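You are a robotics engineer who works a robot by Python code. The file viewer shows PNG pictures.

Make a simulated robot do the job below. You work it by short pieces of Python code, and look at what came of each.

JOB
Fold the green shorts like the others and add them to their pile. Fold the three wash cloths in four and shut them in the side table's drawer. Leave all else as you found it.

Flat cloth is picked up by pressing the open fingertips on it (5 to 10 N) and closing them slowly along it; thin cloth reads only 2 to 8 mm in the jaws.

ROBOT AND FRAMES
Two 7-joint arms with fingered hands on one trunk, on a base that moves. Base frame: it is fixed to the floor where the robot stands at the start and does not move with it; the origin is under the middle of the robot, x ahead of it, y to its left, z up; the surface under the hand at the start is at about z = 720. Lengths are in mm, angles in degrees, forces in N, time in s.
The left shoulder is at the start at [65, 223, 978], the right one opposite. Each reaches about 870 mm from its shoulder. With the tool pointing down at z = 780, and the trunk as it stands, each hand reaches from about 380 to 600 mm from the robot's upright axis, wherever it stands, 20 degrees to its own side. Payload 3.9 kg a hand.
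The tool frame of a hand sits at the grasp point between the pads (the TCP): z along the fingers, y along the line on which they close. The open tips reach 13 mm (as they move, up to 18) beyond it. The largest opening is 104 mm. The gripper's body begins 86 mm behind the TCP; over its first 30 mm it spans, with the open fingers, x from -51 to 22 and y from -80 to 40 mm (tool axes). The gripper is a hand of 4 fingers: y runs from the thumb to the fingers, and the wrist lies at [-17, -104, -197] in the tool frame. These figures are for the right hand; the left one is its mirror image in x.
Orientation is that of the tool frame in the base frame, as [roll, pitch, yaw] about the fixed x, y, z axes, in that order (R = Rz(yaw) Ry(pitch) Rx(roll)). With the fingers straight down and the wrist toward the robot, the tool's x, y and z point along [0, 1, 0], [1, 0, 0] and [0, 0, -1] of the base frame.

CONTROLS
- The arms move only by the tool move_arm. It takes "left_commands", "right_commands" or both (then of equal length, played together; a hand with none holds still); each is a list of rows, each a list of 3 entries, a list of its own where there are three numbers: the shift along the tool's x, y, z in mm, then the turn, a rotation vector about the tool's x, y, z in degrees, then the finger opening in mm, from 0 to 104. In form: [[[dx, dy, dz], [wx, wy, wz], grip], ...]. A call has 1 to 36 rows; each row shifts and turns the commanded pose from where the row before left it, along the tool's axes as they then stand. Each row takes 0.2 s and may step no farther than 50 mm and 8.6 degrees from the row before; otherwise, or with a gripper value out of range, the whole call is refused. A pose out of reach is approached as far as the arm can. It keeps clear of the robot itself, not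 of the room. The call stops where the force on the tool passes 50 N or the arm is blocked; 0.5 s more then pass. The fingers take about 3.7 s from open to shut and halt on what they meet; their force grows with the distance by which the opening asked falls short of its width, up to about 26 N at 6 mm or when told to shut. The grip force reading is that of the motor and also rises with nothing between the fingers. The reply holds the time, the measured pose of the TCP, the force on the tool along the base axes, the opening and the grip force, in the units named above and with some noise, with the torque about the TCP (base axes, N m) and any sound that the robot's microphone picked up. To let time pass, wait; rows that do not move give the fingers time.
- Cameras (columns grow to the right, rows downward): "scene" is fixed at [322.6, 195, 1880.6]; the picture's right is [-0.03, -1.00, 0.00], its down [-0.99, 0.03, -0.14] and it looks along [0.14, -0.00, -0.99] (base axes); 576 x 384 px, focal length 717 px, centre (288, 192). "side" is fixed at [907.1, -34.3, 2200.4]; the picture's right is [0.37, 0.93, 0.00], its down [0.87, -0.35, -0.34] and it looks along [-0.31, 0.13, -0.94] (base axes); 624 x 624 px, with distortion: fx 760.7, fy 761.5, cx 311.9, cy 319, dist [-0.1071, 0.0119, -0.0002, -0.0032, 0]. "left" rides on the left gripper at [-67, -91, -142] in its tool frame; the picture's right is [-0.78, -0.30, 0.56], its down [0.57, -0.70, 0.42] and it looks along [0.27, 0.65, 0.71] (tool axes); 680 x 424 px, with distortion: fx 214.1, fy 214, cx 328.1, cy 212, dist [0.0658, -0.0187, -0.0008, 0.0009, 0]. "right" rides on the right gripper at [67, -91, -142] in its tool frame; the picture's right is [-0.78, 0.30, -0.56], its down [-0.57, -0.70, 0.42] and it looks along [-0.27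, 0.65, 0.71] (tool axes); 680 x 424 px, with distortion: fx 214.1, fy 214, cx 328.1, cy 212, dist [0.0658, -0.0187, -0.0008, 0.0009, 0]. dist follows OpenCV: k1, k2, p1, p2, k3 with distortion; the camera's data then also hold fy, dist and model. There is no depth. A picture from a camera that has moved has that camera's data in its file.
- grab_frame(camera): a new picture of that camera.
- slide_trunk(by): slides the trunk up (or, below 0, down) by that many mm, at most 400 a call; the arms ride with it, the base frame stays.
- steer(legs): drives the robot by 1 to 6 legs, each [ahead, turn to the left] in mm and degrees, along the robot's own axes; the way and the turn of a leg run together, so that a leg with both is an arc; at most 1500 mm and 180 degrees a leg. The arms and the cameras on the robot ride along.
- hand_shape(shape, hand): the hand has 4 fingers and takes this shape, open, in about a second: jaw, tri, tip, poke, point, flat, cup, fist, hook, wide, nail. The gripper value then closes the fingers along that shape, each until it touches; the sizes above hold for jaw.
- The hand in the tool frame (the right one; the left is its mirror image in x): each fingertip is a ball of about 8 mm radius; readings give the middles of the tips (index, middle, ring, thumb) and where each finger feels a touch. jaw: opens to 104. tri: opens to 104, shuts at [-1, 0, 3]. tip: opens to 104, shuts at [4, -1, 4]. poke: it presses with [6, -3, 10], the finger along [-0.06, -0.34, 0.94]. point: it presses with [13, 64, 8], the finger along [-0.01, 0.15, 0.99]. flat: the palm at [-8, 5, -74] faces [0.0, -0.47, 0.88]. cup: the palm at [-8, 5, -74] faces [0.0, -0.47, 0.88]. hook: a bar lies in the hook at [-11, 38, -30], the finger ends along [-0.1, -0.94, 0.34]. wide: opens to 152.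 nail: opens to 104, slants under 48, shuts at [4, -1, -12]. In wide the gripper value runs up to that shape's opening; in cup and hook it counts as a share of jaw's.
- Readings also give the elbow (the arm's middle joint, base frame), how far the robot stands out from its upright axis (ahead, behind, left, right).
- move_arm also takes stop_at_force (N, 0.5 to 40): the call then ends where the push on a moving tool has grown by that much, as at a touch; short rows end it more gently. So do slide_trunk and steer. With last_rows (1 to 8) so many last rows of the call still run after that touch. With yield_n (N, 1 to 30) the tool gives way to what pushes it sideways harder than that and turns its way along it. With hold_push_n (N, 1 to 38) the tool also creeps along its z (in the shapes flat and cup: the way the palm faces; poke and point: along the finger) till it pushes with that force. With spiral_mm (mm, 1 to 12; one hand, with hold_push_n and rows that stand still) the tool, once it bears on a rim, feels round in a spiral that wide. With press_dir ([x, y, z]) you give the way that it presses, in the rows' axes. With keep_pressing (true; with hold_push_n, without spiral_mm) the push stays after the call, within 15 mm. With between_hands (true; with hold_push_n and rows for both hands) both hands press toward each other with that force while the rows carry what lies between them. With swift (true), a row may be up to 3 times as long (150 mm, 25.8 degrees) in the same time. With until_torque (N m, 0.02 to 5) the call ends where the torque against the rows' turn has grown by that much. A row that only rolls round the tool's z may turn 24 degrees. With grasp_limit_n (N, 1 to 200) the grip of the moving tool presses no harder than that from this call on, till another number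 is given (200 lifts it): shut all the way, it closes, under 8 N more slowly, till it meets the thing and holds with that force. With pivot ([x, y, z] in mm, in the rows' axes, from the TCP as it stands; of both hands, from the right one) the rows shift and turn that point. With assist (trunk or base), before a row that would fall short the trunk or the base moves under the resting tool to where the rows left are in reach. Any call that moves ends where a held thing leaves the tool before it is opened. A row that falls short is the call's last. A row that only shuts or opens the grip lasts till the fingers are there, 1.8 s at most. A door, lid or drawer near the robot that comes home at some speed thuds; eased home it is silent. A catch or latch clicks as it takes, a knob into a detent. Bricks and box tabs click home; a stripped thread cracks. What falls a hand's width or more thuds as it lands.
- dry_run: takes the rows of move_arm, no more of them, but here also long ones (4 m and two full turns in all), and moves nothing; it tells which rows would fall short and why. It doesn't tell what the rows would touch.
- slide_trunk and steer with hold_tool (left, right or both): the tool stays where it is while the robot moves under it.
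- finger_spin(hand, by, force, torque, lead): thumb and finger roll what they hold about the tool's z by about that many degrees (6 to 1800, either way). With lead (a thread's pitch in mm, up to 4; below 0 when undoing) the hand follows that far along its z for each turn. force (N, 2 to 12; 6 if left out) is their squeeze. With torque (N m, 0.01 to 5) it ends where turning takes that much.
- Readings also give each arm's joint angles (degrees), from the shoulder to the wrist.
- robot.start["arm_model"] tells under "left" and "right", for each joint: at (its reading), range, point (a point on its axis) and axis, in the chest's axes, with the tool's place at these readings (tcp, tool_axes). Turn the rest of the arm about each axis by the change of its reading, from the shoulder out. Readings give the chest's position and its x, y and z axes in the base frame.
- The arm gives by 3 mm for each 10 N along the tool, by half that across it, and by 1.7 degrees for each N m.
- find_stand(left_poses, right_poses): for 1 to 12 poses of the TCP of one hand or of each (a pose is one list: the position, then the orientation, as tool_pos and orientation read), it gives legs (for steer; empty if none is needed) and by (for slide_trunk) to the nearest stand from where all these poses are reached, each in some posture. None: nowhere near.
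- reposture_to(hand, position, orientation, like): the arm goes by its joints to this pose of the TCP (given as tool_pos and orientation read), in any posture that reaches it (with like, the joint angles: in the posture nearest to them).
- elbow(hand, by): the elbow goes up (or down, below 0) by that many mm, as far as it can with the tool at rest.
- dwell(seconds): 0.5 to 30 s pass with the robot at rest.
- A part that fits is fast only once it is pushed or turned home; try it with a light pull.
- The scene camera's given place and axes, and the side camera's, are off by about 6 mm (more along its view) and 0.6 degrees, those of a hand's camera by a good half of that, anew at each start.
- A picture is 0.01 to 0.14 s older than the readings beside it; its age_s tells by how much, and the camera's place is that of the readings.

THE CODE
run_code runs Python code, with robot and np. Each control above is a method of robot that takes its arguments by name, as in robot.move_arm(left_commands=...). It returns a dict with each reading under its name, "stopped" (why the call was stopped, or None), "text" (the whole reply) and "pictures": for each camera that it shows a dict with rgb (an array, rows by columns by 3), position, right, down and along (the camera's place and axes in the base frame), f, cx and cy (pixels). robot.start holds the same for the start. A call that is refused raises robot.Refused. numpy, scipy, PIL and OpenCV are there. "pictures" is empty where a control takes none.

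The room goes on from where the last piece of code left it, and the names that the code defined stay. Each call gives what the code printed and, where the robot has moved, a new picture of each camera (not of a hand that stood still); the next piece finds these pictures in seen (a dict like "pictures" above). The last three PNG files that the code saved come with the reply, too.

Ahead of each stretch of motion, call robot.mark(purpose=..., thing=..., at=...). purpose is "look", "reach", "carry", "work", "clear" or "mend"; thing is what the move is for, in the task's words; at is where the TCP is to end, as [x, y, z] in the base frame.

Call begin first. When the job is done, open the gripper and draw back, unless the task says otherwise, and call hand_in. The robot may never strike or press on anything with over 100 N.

Request:
begin()

```text
The code runs in /workdir/runs/start0.
time_s: 0.0
left_tool_pos: [456.4, 431.2, 880.7]
left_orientation: [180.0, -0.1, 90.4]
left_wrist_force: [0.0, 0.0, 0.0]
left_torque: [0.0, 0.0, 0.0]
left_opening: 103.7
left_grip_force: 0.1
left_shape: jaw
left_fingertips: [[-12.1, 58.7, 3.2], [11.0, 60.2, 3.6], [35.3, 60.4, 0.0], [0.3, -59.5, 1.1]]
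left_joint angles: [-14.3, 74.3, 35.9, 131.8, 73.4, -84.2, 28.0]
left_elbow: [53.0, 506.1, 913.8]
right_tool_pos: [503.1, -58.7, 842.6]
right_orientation: [179.3, 0.3, 89.9]
right_wrist_force: [0.0, 0.0, 0.0]
right_torque: [0.0, 0.0, 0.0]
right_opening: 103.7
right_grip_force: 0.1
right_shape: jaw
right_fingertips: [[11.9, 59.5, 3.4], [-10.4, 60.0, 3.9], [-34.7, 59.1, 0.0], [0.2, -59.6, 0.8]]
right_joint angles: [66.7, 61.8, -46.6, 119.0, -120.6, 89.4, -114.1]
right_elbow: [300.1, -419.0, 978.9]
trunk travel left (down, up): [-430.0, 510.0]
robot x, y, heading: [2.3, -0.9, 0.1]
stands out: [580.0, 240.0, 600.0, 470.0]
chest position: [0.1, 19.1, 979.2]
chest axes: [[1.0, 0.0, -0.0001], [0.0, 0.9998, -0.0195], [0.0001, 0.0195, 0.9998]]
at 0 s; pictures: scene, right, left, side
```

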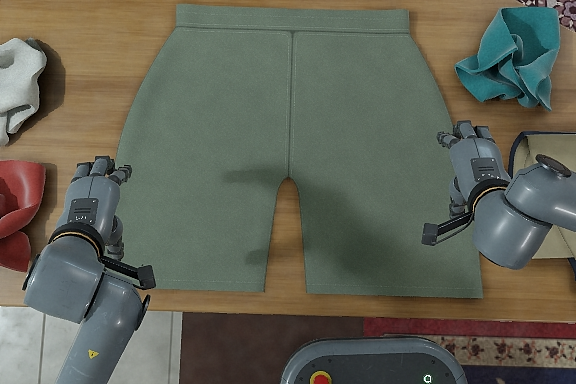

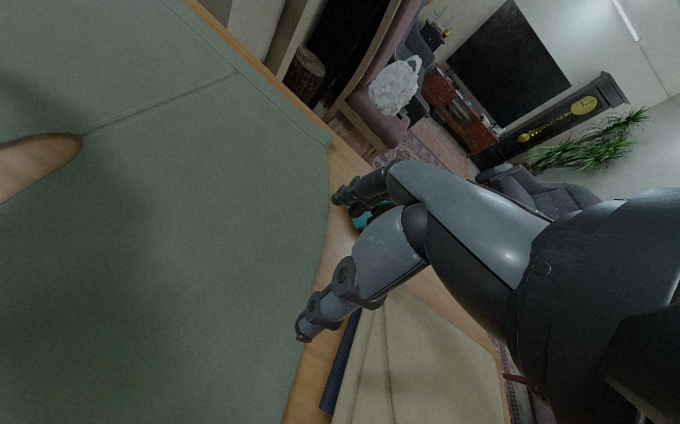

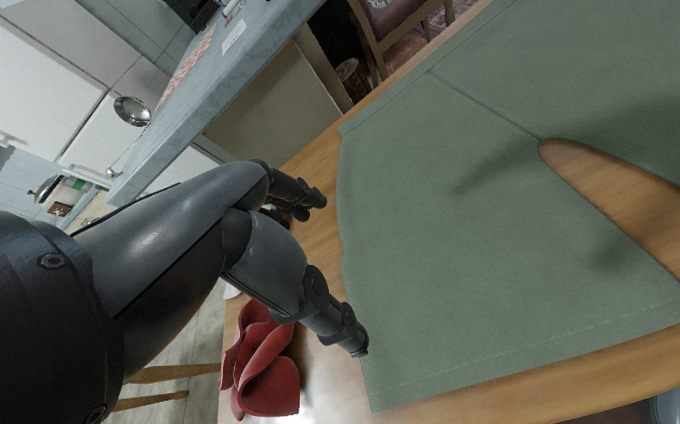

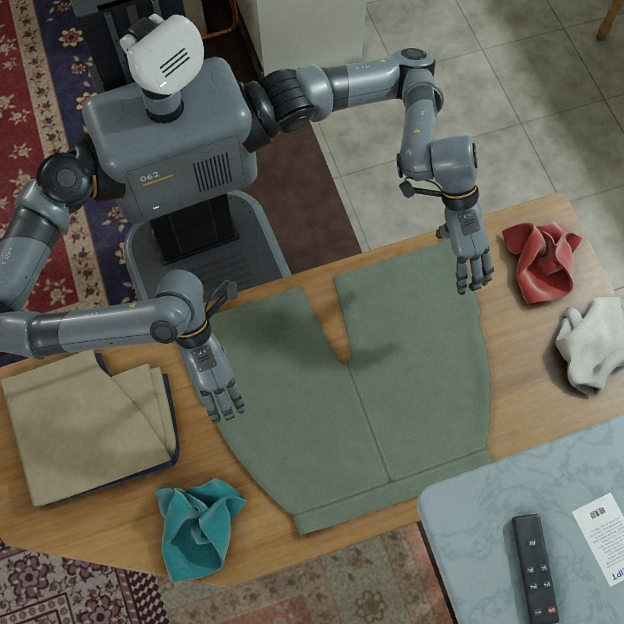

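```python
import numpy as np, cv2, json, os
from PIL import Image
print(robot.start.keys())
for k,v in robot.start['pictures'].items():
    print(k,{a:(b if a!='rgb' else b.shape) for a,b in v.items()})
print(robot.start['arm_model'])
def save(img,name,s=2):
    im=cv2.resize(img,None,fx=s,fy=s,interpolation=cv2.INTER_CUBIC)
    Image.fromarray(im).save(name)
P=robot.start['pictures']
save(P['side']['rgb'],'a_side.png',2)
save(P['scene']['rgb'],'a_scene.png',2)
save(P['right']['rgb'],'a_right.png',2)
print([m for m in dir(robot) if not m.startswith('_')])
print(os.listdir('.'))
```

```text
dict_keys(['stopped', 'text', 'time_s', 'left_tool_pos', 'left_orientation', 'left_wrist_force', 'left_torque', 'left_opening', 'left_grip_force', 'left_shape', 'left_fingertips', 'left_joint angles', 'left_elbow', 'right_tool_pos', 'right_orientation', 'right_wrist_force', 'right_torque', 'right_opening', 'right_grip_force', 'right_shape', 'right_fingertips', 'right_joint angles', 'right_elbow', 'trunk travel left (down, up)', 'robot x, y, heading', 'stands out', 'chest position', 'chest axes', 'pictures', 'arm_model'])
scene {'position': array([ 322.6,  195. , 1880.6]), 'right': array([-0.0262, -0.9997,  0.    ]), 'down': array([-0.9892,  0.026 , -0.1443]), 'along': array([ 0.1443, -0.0038, -0.9895]), 'f': 716.6, 'cx': 288.0, 'cy': 192.0, 'age_s': 0.087, 'rgb': (384, 576, 3)}
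right {'position': array([411.1,  10.5, 983.3]), 'right': array([ 0.2885, -0.7741,  0.5635]), 'down': array([-0.6981, -0.5728, -0.4295]), 'along': array([ 0.6553, -0.2694, -0.7057]), 'f': 214.1, 'cx': 328.1, 'cy': 212.0, 'fy': 214.0, 'dist': array([ 0.0658, -0.0187, -0.0008,  0.0009,  0.    ]), 'model': 'radial', 'age_s': 0.035, 'rgb': (424, 680, 3)}
left {'position': array([ 366.2,  362.3, 1022.8]), 'right': array([-0.2912, -0.7762, -0.5592]), 'down': array([-0.7064,  0.5686, -0.4216]), 'along': array([ 0.6451,  0.2722, -0.7139]), 'f': 214.1, 'cx': 328.1, 'cy': 212.0, 'fy': 214.0, 'dist': array([ 0.0658, -0.0187, -0.0008,  0.0009,  0.    ]), 'model': 'radial', 'age_s': 0.051, 'rgb': (424, 680, 3)}
side {'position': array([ 907.1,  -34.3, 2200.4]), 'right': array([0.3741, 0.9274, 0.    ]), 'down': array([ 0.8737, -0.3524, -0.3353]), 'along': array([-0.3109,  0.1254, -0.9421]), 'f': 760.7, 'cx': 311.9, 'cy': 319.0, 'fy': 761.5, 'dist': array([-0.1071,  0.0119, -0.0002, -0.0032,  0.    ]), 'model': 'radial', 'age_s': 0.114, 'rgb': (624, 624, 3)}
{'left': {'at': [-14.35, 74.26, 35.92, 131.77, 73.45, -84.18, 28.03], 'range': [[-66.0, 170.0], [-23.0, 147.0], [-147.0, 147.0], [2.0, 144.0], [-164.0, 164.0], [-115.0, 115.0], [-172.0, 172.0]], 'point': [[69.9, 134.5, 0.4], [64.8, 203.8, 2.3], [53.1, 287.3, -18.2], [52.8, 488.5, -55.2], [151.4, 461.8, -6.6], [351.6, 404.3, 112.2], [384.7, 406.4, 68.4]], 'axis': [[0.0, -0.9494, -0.3141], [0.9688, 0.0778, -0.2351], [0.1347, -0.9623, 0.2363], [0.4, -0.1654, -0.9015], [-0.7659, 0.48, -0.4279], [-0.3686, -0.873, -0.3194], [-0.6018, -0.0377, 0.7977]], 'slides': [False, False, False, False, False, False, False], 'tcp': [456.1, 396.5, -84.8], 'tool_axes': [[-0.0076, 0.9991, 0.0416], [1.0, 0.0076, 0.0003], [0.0, 0.0416, -0.9991]]}, 'right':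 {'at': [66.66, 61.82, -46.56, 119.0, -120.64, 89.44, -114.08], 'range': [[-66.0, 170.0], [-23.0, 147.0], [-147.0, 147.0], [2.0, 144.0], [-164.0, 164.0], [-115.0, 115.0], [-172.0, 172.0]], 'point': [[69.9, -172.5, -5.6], [88.7, -238.6, 5.0], [145.4, -303.9, -1.7], [299.7, -438.1, -9.1], [363.6, -350.3, 22.6], [395.9, -114.5, 52.3], [429.6, -113.1, 8.8]], 'axis': [[0.0, -0.9609, 0.2768], [-0.396, -0.2542, -0.8824], [0.6534, -0.7532, -0.0763], [-0.1561, -0.2327, 0.96], [0.3311, 0.9033, 0.2728], [-0.7212, 0.4287, -0.5442], [0.6117, 0.0253, -0.7907]], 'slides': [False, False, False, False, False, False, False], 'tcp': [502.9, -91.4, -142.3], 'tool_axes': [[0.0026, 0.9994, 0.034], [0.9999, -0.003, 0.0124], [0.0125, 0.034, -0.9993]]}}
['Refused', 'start']
['now.json', '.link', '.new', '.mark', 'a_right.png', '.shown', 'printed.txt', 'a_scene.png', 'pics', 'a_side.png']
at 0 s; pictures: a_side.png, a_scene.png, a_right.png
```

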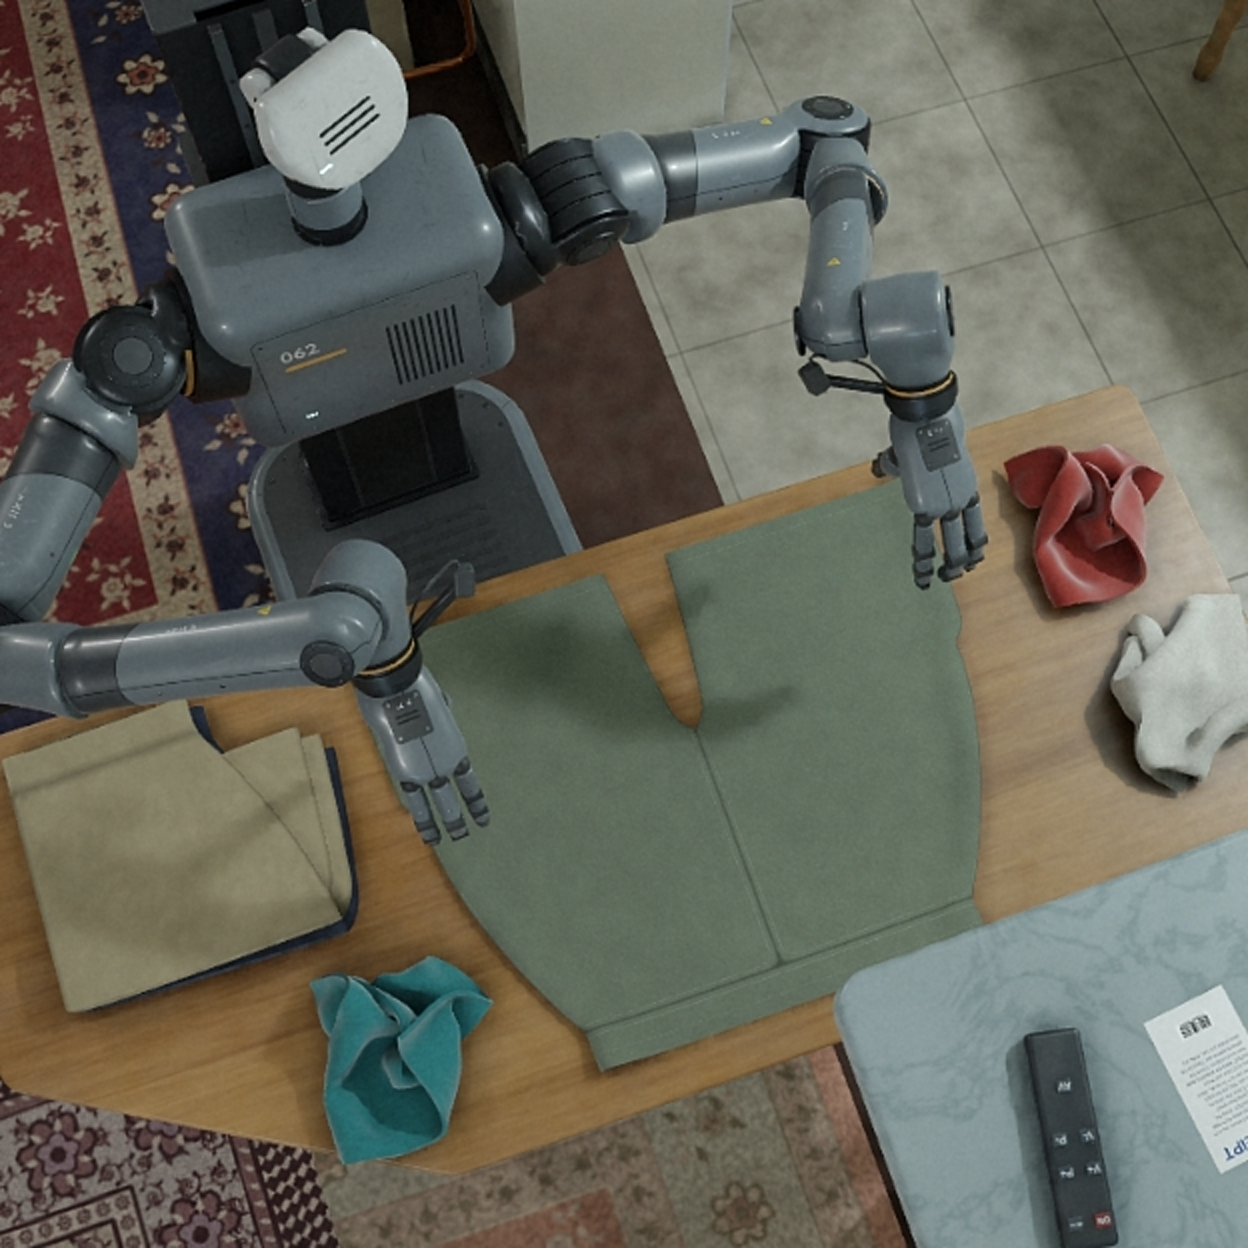

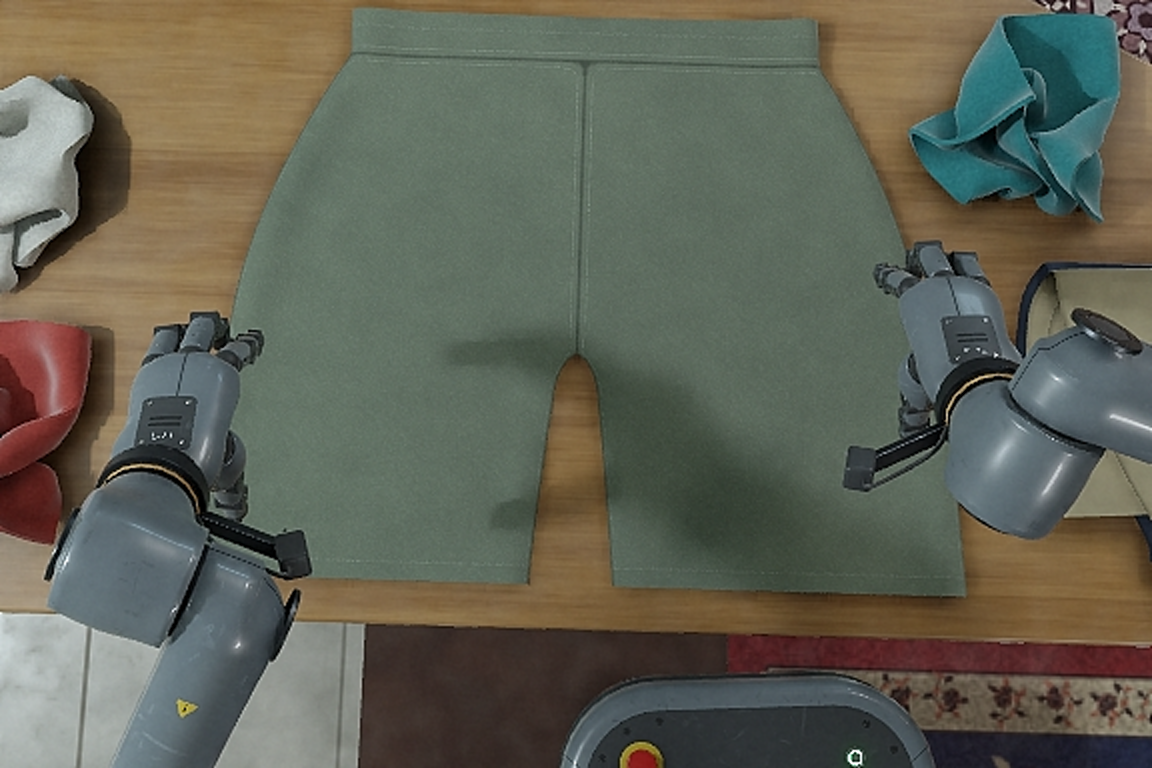

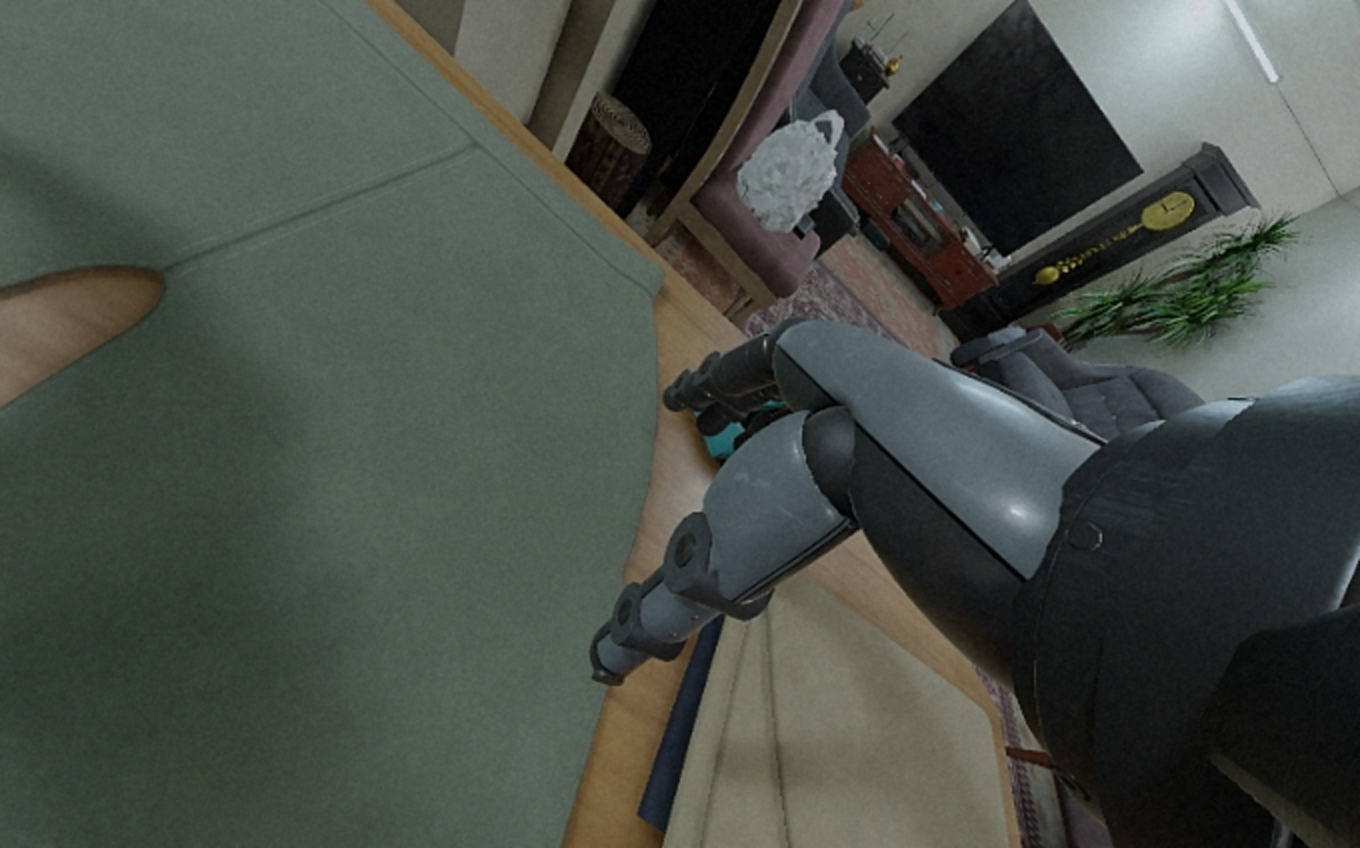

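```python
import numpy as np, cv2
from PIL import Image
from scipy.spatial.transform import Rotation as Rot
np.set_printoptions(precision=1,suppress=True,linewidth=160)
def cam_KD(c):
    K=np.array([[c['f'],0,c['cx']],[0,c.get('fy',c['f']),c['cy']],[0,0,1.]])
    D=np.array(c.get('dist',np.zeros(5)),float)
    return K,D
def cam_R(c):
    return np.array([c['right'],c['down'],c['along']],float)
def proj(c,Pw):
    Pw=np.asarray(Pw,float); sh=Pw.shape[:-1]
    X=(Pw.reshape(-1,3)-np.array(c['position']))@cam_R(c).T
    K,D=cam_KD(c)
    z=np.where(X[:,2]>1e-6,X[:,2],np.nan)
    x=X[:,0]/z;y=X[:,1]/z;r2=x*x+y*y
    rad=1+D[0]*r2+D[1]*r2**2+D[4]*r2**3
    xd=x*rad+2*D[2]*x*y+D[3]*(r2+2*x*x); yd=y*rad+D[2]*(r2+2*y*y)+2*D[3]*x*y
    u=K[0,0]*xd+K[0,2]; v=K[1,1]*yd+K[1,2]
    bad=r2>4.2
    u[bad]=np.nan;v[bad]=np.nan
    return np.stack([u,v],-1).reshape(sh+(2,))
def ray(c,u,v):
    K,D=cam_KD(c)
    p=cv2.undistortPointsIter(np.array([[[u,v]]],float),K,D,None,None,(cv2.TERM_CRITERIA_COUNT|cv2.TERM_CRITERIA_EPS,100,1e-9))[0,0]
    d=cam_R(c).T@np.array([p[0],p[1],1.]); return d/np.linalg.norm(d)
def bp(c,u,v,z=720):
    d=ray(c,u,v);o=np.array(c['position'],float); return o+d*(z-o[2])/d[2]
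def tri(obs):
    A=np.zeros((3,3));b=np.zeros(3)
    for c,u,v in obs:
        d=ray(c,u,v);M=np.eye(3)-np.outer(d,d);A+=M;b+=M@np.array(c['position'])
    p=np.linalg.solve(A,b)
    return p,[float(np.linalg.norm(np.cross(p-np.array(c['position']),ray(c,u,v)))) for c,u,v in obs]
def ortho(c,x0,x1,y0,y1,z=720,s=1.0,grid=50,name=None,gain=1.0):
    # picture: up = +x, left = +y
    xs=np.arange(x1,x0,-1/s);ys=np.arange(y1,y0,-1/s)
    Y,X=np.meshgrid(ys,xs)
    uv=proj(c,np.stack([X,Y,np.full_like(X,z)],-1)); uv=np.nan_to_num(uv,nan=-100).astype(np.float32)
    im=cv2.remap(c['rgb'],uv[...,0],uv[...,1],cv2.INTER_CUBIC)
    if gain!=1: im=np.clip(im*gain,0,255).astype(np.uint8)
    if grid:
        ov=im.copy()
        for x in np.arange(np.ceil(x0/grid)*grid,x1,grid):
            r=int(round((x1-x)*s));cv2.line(ov,(0,r),(im.shape[1],r),(255,255,0),1)
        for y in np.arange(np.ceil(y0/grid)*grid,y1,grid):
            q=int(round((y1-y)*s));cv2.line(ov,(q,0),(q,im.shape[0]),(255,255,0),1)
        im=cv2.addWeighted(ov,0.25,im,0.75,0)
        for x in np.arange(np.ceil(x0/grid)*grid,x1,grid):
            r=int(round((x1-x)*s));cv2.putText(im,str(int(x)),(2,r-2),0,0.4,(255,255,255),1)
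        for y in np.arange(np.ceil(y0/grid)*grid,y1,grid):
            q=int(round((y1-y)*s));cv2.putText(im,str(int(y)),(q+2,11),0,0.4,(255,255,255),1)
    if name: Image.fromarray(im).save(name)
    return im
def crop(c,u0,v0,u1,v1,name,s=4,gain=1.0):
    im=c['rgb'][v0:v1,u0:u1]
    im=cv2.resize(im,None,fx=s,fy=s,interpolation=cv2.INTER_CUBIC)
    im=np.clip(im*gain,0,255).astype(np.uint8)
    Image.fromarray(im).save(name)
P0=robot.start['pictures']
ortho(P0['side'],200,1000,-700,850,name='b_side.png',s=1)
ortho(P0['scene'],200,900,-350,700,name='b_scene.png',s=1.2)
save(P0['left']['rgb'],'a_left.png',2)
```

```text
at 0 s; pictures: b_side.png, b_scene.png, a_left.png
```

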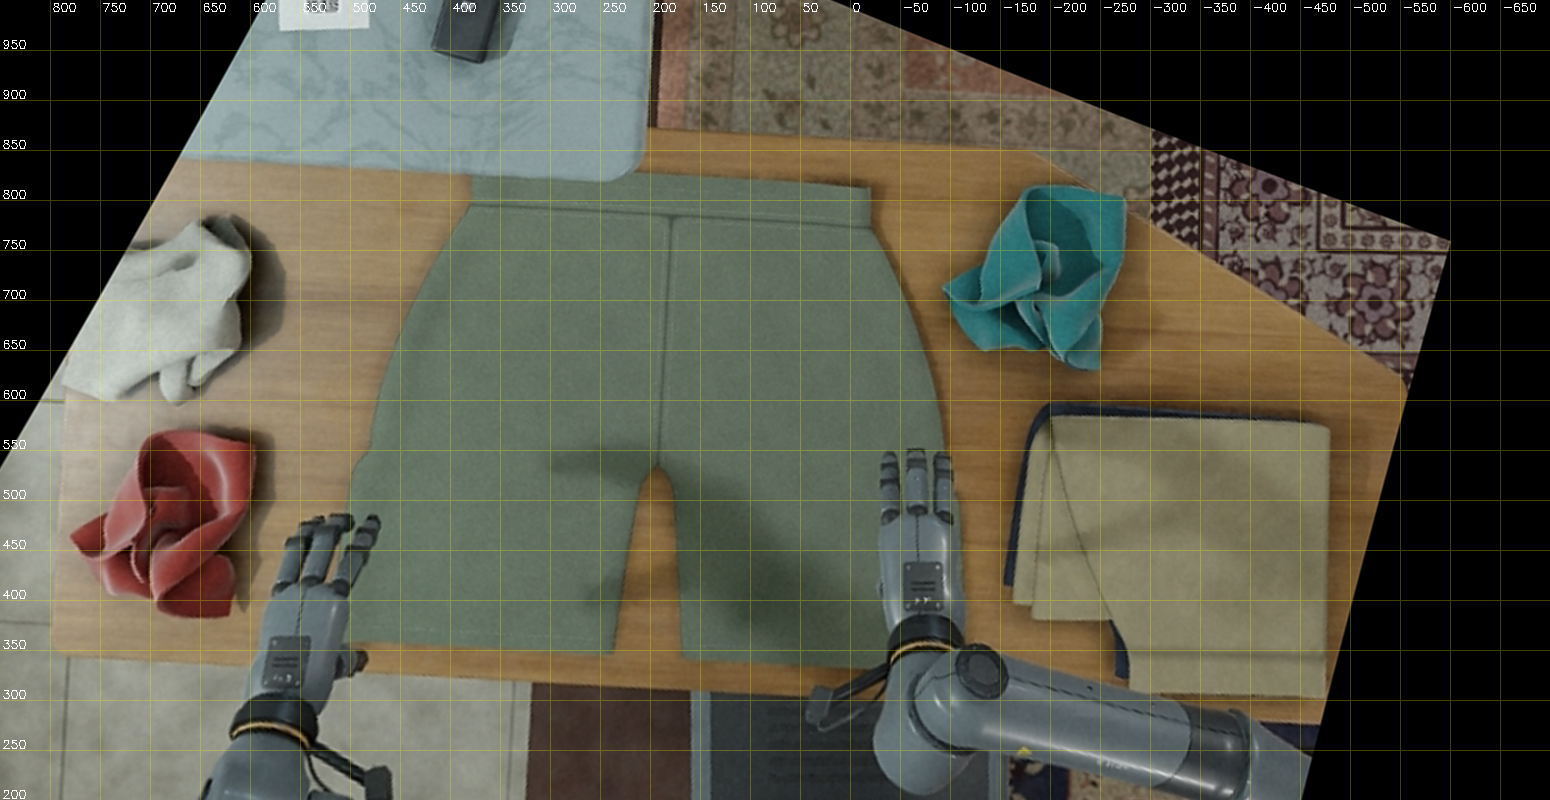

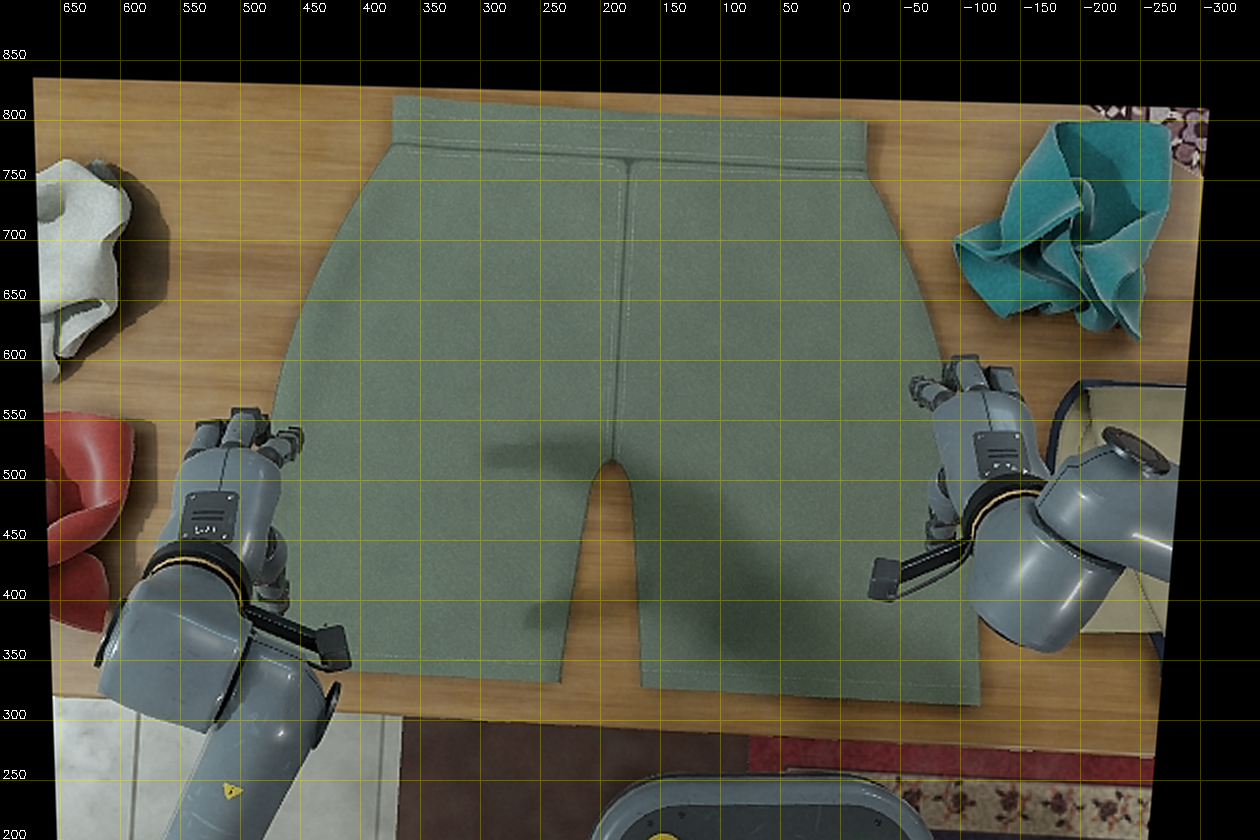

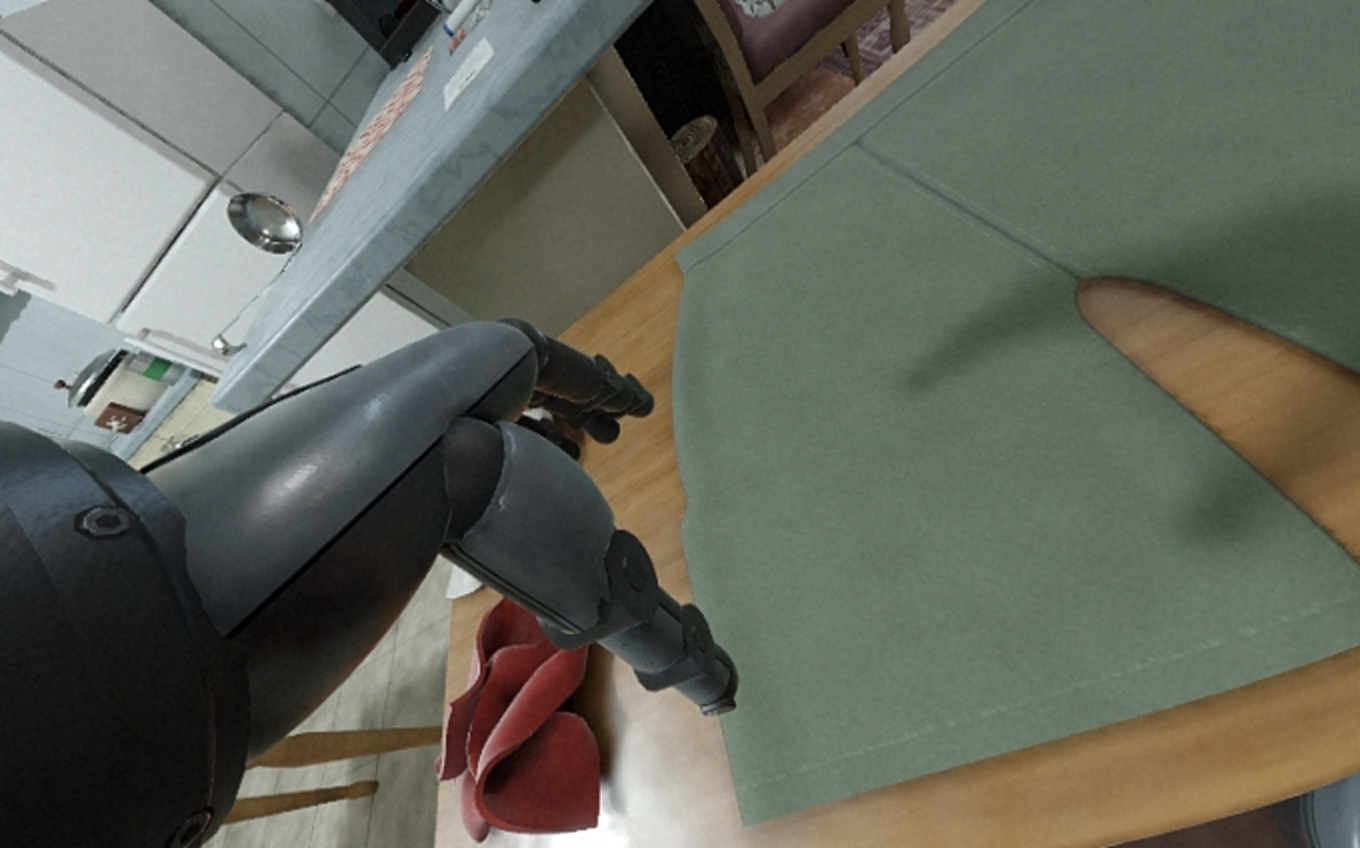

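```python
def pano(c,az0,az1,el0,el1,name=None,s=8,gain=1.0):
    az=np.radians(np.arange(az1,az0,-1/s));el=np.radians(np.arange(el1,el0,-1/s))
    A,E=np.meshgrid(az,el)
    d=np.stack([np.cos(E)*np.cos(A),np.cos(E)*np.sin(A),np.sin(E)],-1)
    uv=proj(c,np.array(c['position'])+1000*d);uv=np.nan_to_num(uv,nan=-100).astype(np.float32)
    im=cv2.remap(c['rgb'],uv[...,0],uv[...,1],cv2.INTER_CUBIC)
    im=np.clip(im*gain,0,255).astype(np.uint8)
    for a in range(int(np.ceil(az0/10)*10),az1,10):
        q=int((az1-a)*s);cv2.line(im,(q,0),(q,8),(255,255,0),1);cv2.putText(im,str(a),(q+2,20),0,0.4,(255,255,0),1)
    for e in range(int(np.ceil(el0/10)*10),el1,10):
        r=int((el1-e)*s);cv2.line(im,(0,r),(8,r),(255,255,0),1);cv2.putText(im,str(e),(10,r+4),0,0.4,(255,255,0),1)
    if name: Image.fromarray(im).save(name)
    return im
pano(P0['right'],-140,40,-70,30,'c_r.png',gain=1.5)
pano(P0['left'],-40,140,-70,30,'c_l.png',gain=1.2)
ortho(P0['side'],270,640,-520,-110,z=740,name='c_pile.png',s=3,grid=0,gain=1.3)
```

```text
at 0 s; pictures: c_r.png, c_l.png, c_pile.png
```

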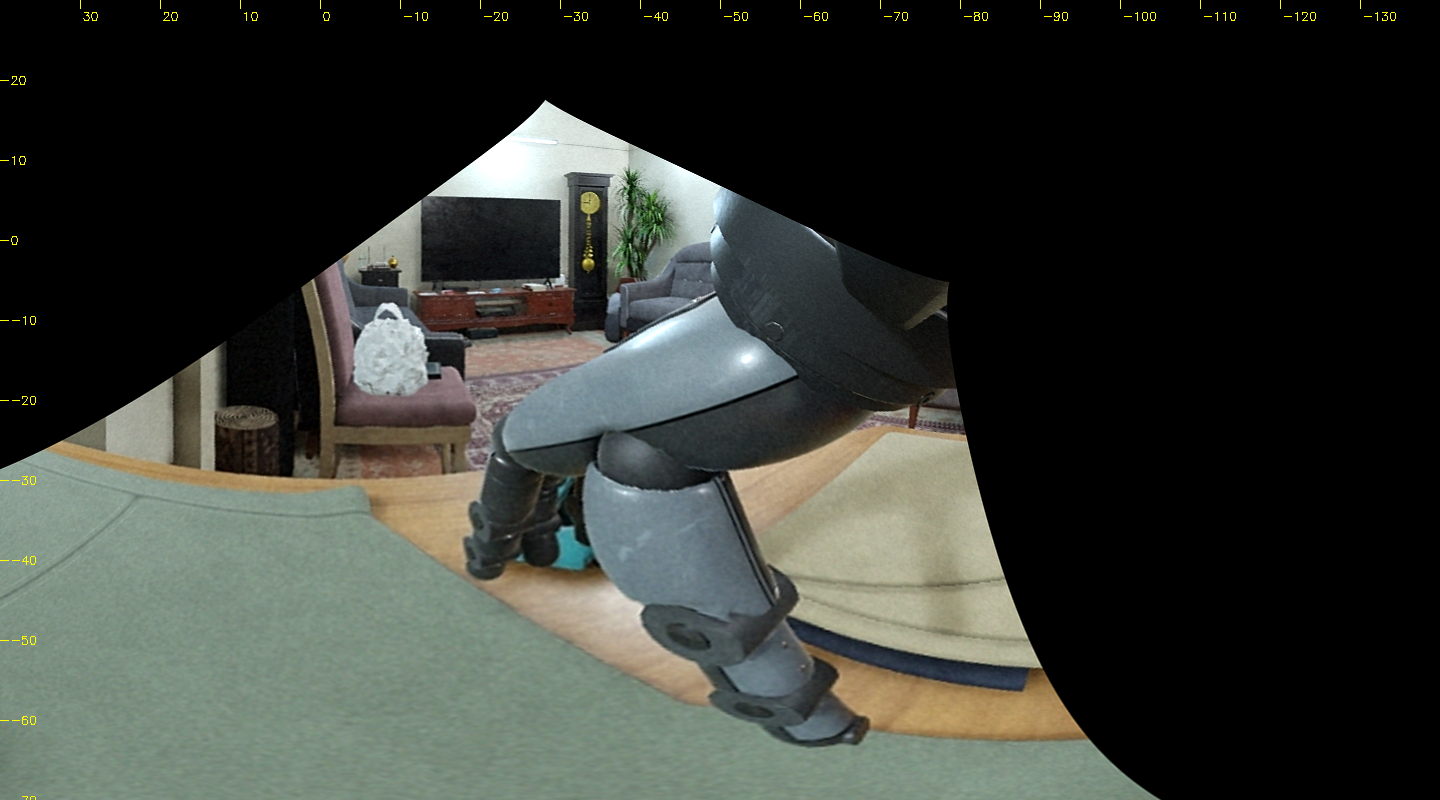

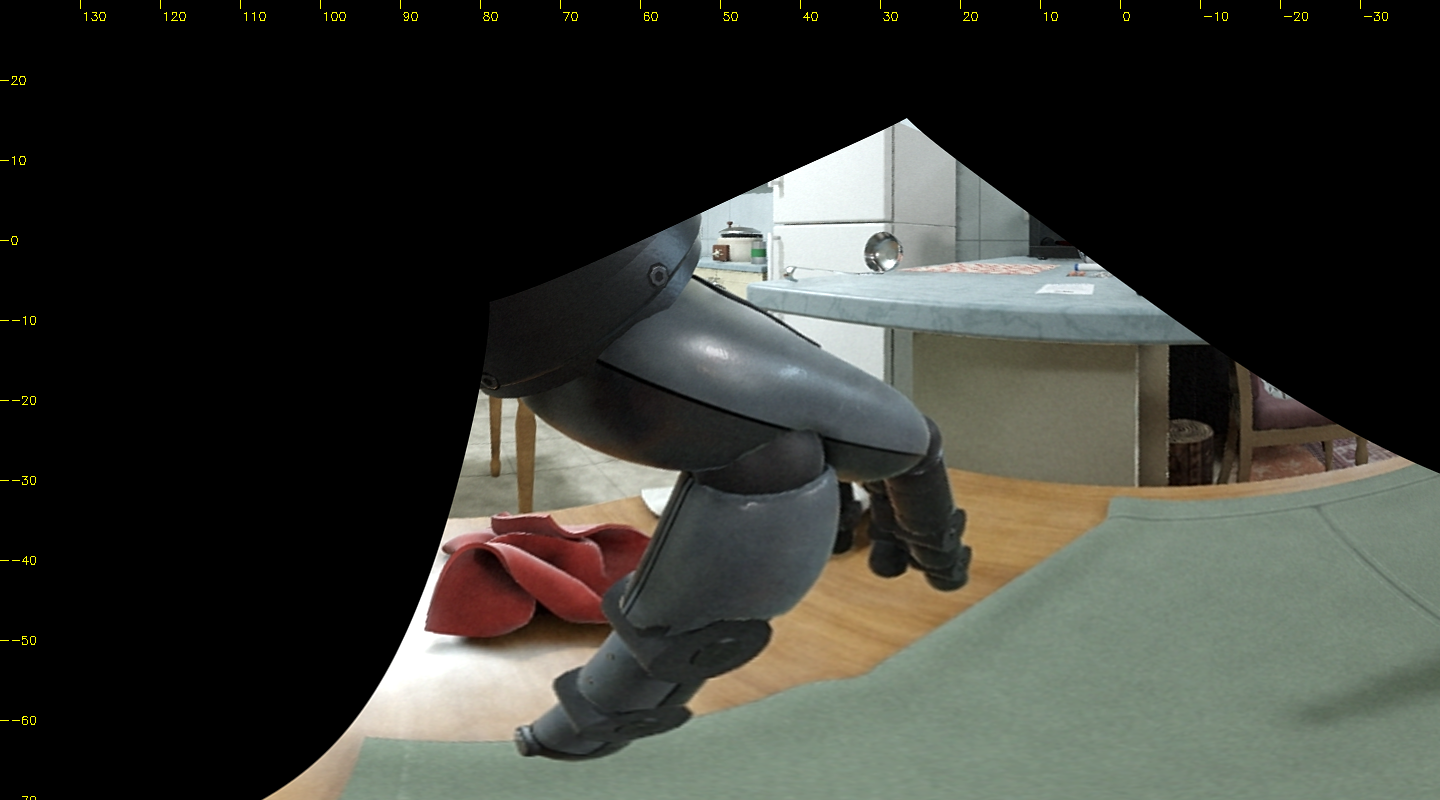

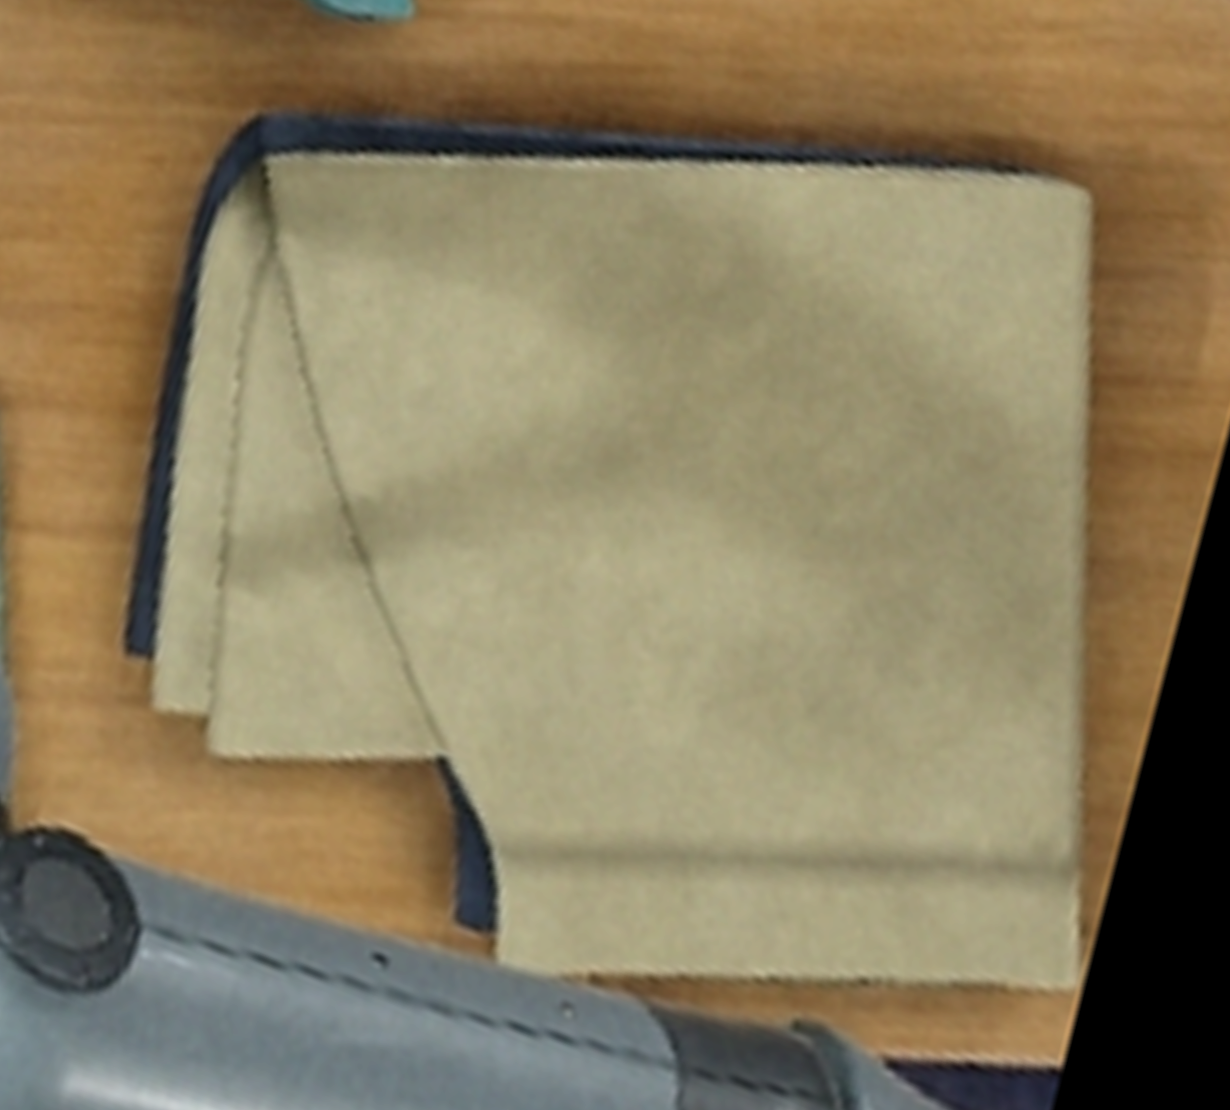

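```python
AM=robot.start['arm_model']
def chest_T(r):
    T=np.eye(4);T[:3,:3]=np.array(r['chest axes']).T;T[:3,3]=r['chest position'];return T
def rotm(ax,a):
    ax=np.asarray(ax,float);ax=ax/np.linalg.norm(ax)
    K=np.array([[0,-ax[2],ax[1]],[ax[2],0,-ax[0]],[-ax[1],ax[0],0]])
    return np.eye(3)+np.sin(a)*K+(1-np.cos(a))*K@K
def fk(h,q,full=False):
    m=AM[h];R=np.eye(3);t=np.zeros(3);pts=[];axs=[]
    for i in range(7):
        p=np.array(m['point'][i]);a=np.array(m['axis'][i])
        pts.append(R@p+t);axs.append(R@a)
        Ri=rotm(a,np.radians(q[i]-m['at'][i]))
        t=R@(p-Ri@p)+t;R=R@Ri
    P=R@np.array(m['tcp'])+t;RR=R@np.array(m['tool_axes']).T
    return (P,RR,np.array(pts),np.array(axs)) if full else (P,RR)
r0=robot.start
for h in('left','right'):
    P,R,pts,axs=fk(h,r0[h+'_joint angles'],True);T=chest_T(r0)
    print(h,T[:3,:3]@P+T[:3,3],r0[h+'_tool_pos'],Rot.from_matrix(T[:3,:3]@R).as_euler('xyz',degrees=True))
    print((T[:3,:3]@pts.T).T+T[:3,3])
    P,R,pts,axs=fk(h,np.zeros(7),True);print(P,pts,axs*100,R*100,sep='\n')
S=P0['scene'];D=P0['side'];L=P0['left'];Rr=P0['right']
feat={'crotch':[(S,288.5,177),(D,348.5,364),(L,539,142),(Rr,82,137)],
'seamtop':[(S,292.5,31.5),(D,390,481),(L,429,72),(Rr,238,72.5)],
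'waistR':[(S,409,10),(D,301.5,535.5),(Rr,332,133)],
'waistL':[(S,177,4.5),(L,337.5,128)],
'hemLin':[(S,264.5,292),(D,333,277)],
'hemRin':[(S,306,293),(D,301,286.5)],
}
for k,o in feat.items():
    print(k,tri(o),[bp(c,u,v,722)[:2] for c,u,v in o])
print('hemR out',bp(S,482.5,298.5,722),'hemL out',bp(L,372,413,722))
print('counter near edge',[bp(D,u,v,940) for u,v in [(418,500),(430,484),(500,457),(622,417),(450,600)]])
print('receipt',tri([(D,572.5,511),(L,222.5,56)]),tri([(D,610.5,493),(L,222.5,45)]))
```

```text
left [456.3 413.8 887. ] [456.4, 431.2, 880.7] [180.   -1.4  90.4]
[[  70.   153.6  977. ]
 [  64.9  222.9  977.5]
 [  53.3  306.   955.4]
 [  53.1  506.5  914.6]
 [ 151.6  480.6  963.8]
 [ 351.7  425.1 1083.8]
 [ 384.8  426.4 1040. ]]
[  35.   265.4 -847.1]
[[  69.9  134.5    0.4]
 [  69.9  204.     1.7]
 [  69.9  205.7  -85.1]
 [  99.7  209.7 -287.4]
 [  69.9  211.8 -396.5]
 [  69.9  277.9 -627. ]
 [  69.9  279.  -682. ]]
[[   0.   -94.9  -31.4]
 [ 100.    -0.     0. ]
 [  -0.    -2.   100. ]
 [  -0.  -100.    -2. ]
 [  -0.    -2.   100. ]
 [  -0.  -100.    -2. ]
 [  -0.    -2.   100. ]]
[[  0.   79.9 -60.2]
 [100.    1.2   1.6]
 [  2.  -60.2 -79.9]]
right [502.8 -74.7 838.7] [503.1, -58.7, 842.6] [179.3  -0.8  89.9]
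[[  70.  -153.5  977. ]
 [  88.8 -219.4  988.9]
 [ 145.5 -284.7  983.4]
 [ 299.9 -419.   978.7]
 [ 363.8 -330.5 1008.7]
 [ 395.9  -94.2 1033.7]
 [ 429.6  -93.6  990.2]]
[  35.  -270.3 -857.6]
[[  69.9 -172.5   -5.6]
 [  69.9 -242.    -6.9]
 [  69.9 -240.3  -93.6]
 [  99.6 -236.4 -296. ]
 [  69.8 -234.3 -405.1]
 [  69.8 -291.4 -638.1]
 [  69.8 -290.3 -693.1]]
[[   0.   -96.1   27.7]
 [-100.    -0.    -0. ]
 [   0.     1.9 -100. ]
 [   0.  -100.    -1.9]
 [   0.     1.9 -100. ]
 [  -0.  -100.    -1.9]
 [   0.     1.9 -100. ]]
[[ -0.   79.9 -60.2]
 [100.    1.2   1.6]
 [  1.9 -60.1 -79.9]]
crotch (array([530.7, 189. , 715.4]), [13.078651384606136, 8.149766222950621, 2.261813443974294, 10.955157417559494]) [array([516.4, 189.1]), array([536.4, 195.1]), array([526.9, 190.3]), array([537.8, 180.5])]
seamtop (array([777.7, 173.6, 723.8]), [12.486186184100996, 7.269342525754687, 1.8486373767348798, 11.43963403137115]) [array([765.2, 175.8]), array([783.1, 178.5]), array([777.1, 173.7]), array([795.7, 171.1])]
waistR (array([805.3, -19.7, 743.3]), [14.661434325227177, 10.311718375113468, 7.287199639707592]) [array([798.2, -22.9]), array([814.1, -17.5]), array([855.5, -25.3])]
waistL (array([810.5, 369.4, 741. ]), [1.6496401689869207, 1.6496401689867868]) [array([818.3, 370.6]), array([841.1, 371.6])]
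hemLin (array([333.3, 239.4, 686.7]), [6.286635736087319, 6.2866357360872485]) [array([330.8, 232.4]), array([348.9, 238.8])]
hemRin (array([329.2, 169.1, 688.3]), [4.210414748057478, 4.210414748057352]) [array([327.4, 166. ]), array([343.7, 168.3])]
hemR out [ 311.3 -115.9  722. ] hemL out [353.8 520.5 722. ]
counter near edge [array([847.3, 177.3, 940. ]), array([831.1, 206.3, 940. ]), array([835.6, 333.8, 940. ]), array([856.6, 561.8, 940. ]), array([1010.4,  160.4,  940. ])]
receipt (array([958.8, 441.9, 942. ]), [34.03060686485115, 34.03060686485095]) (array([962. , 464.7, 964.6]), [5.379272055999403, 5.379272055999453])
at 0 s; pictures: none, as the robot has not moved
```

```python
def tool_T(r,h):
    T=np.eye(4);T[:3,:3]=Rot.from_euler('xyz',r[h+'_orientation'],degrees=True).as_matrix();T[:3,3]=r[h+'_tool_pos'];return T
def tips(r,h):
    T=tool_T(r,h);return np.array(r[h+'_fingertips'])@T[:3,:3].T+T[:3,3]
def mark_img(c,pts,box,s=6,cols=None):
    u0,v0,u1,v1=box
    im=cv2.resize(c['rgb'][v0:v1,u0:u1],None,fx=s,fy=s,interpolation=cv2.INTER_CUBIC).copy()
    for i,p in enumerate(proj(c,np.array(pts))):
        if np.isnan(p).any(): continue
        cv2.drawMarker(im,(int((p[0]-u0+.5)*s),int((p[1]-v0+.5)*s)),(255,0,0) if cols is None else cols[i],cv2.MARKER_CROSS,12,1)
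    return im
ims=[]
for c,bl,br in((S,(50,140,170,300),(410,100,530,260)),(D,(410,160,530,320),(160,280,280,440))):
    row=[]
    for h,b in(('left',bl),('right',br)):
        pts=list(tips(r0,h))+[P0[h]['position']]
        row.append(mark_img(c,pts,b,s=5))
    ims.append(np.hstack(row))
Image.fromarray(ims[0]).save('d1.png');Image.fromarray(ims[1]).save('d2.png')
print(robot.start['text'][:300])
```

```text
time_s: 0.0
left_tool_pos: [456.4, 431.2, 880.7]
left_orientation: [180.0, -0.1, 90.4]
left_wrist_force: [0.0, 0.0, 0.0]
left_torque: [0.0, 0.0, 0.0]
left_opening: 103.7
left_grip_force: 0.1
left_shape: jaw
left_fingertips: [[-12.1, 58.7, 3.2], [11.0, 60.2, 3.6], [35.3, 60.4, 0.0], [0.3, -59.5, 1.1]
at 0 s; pictures: d1.png, d2.png
```

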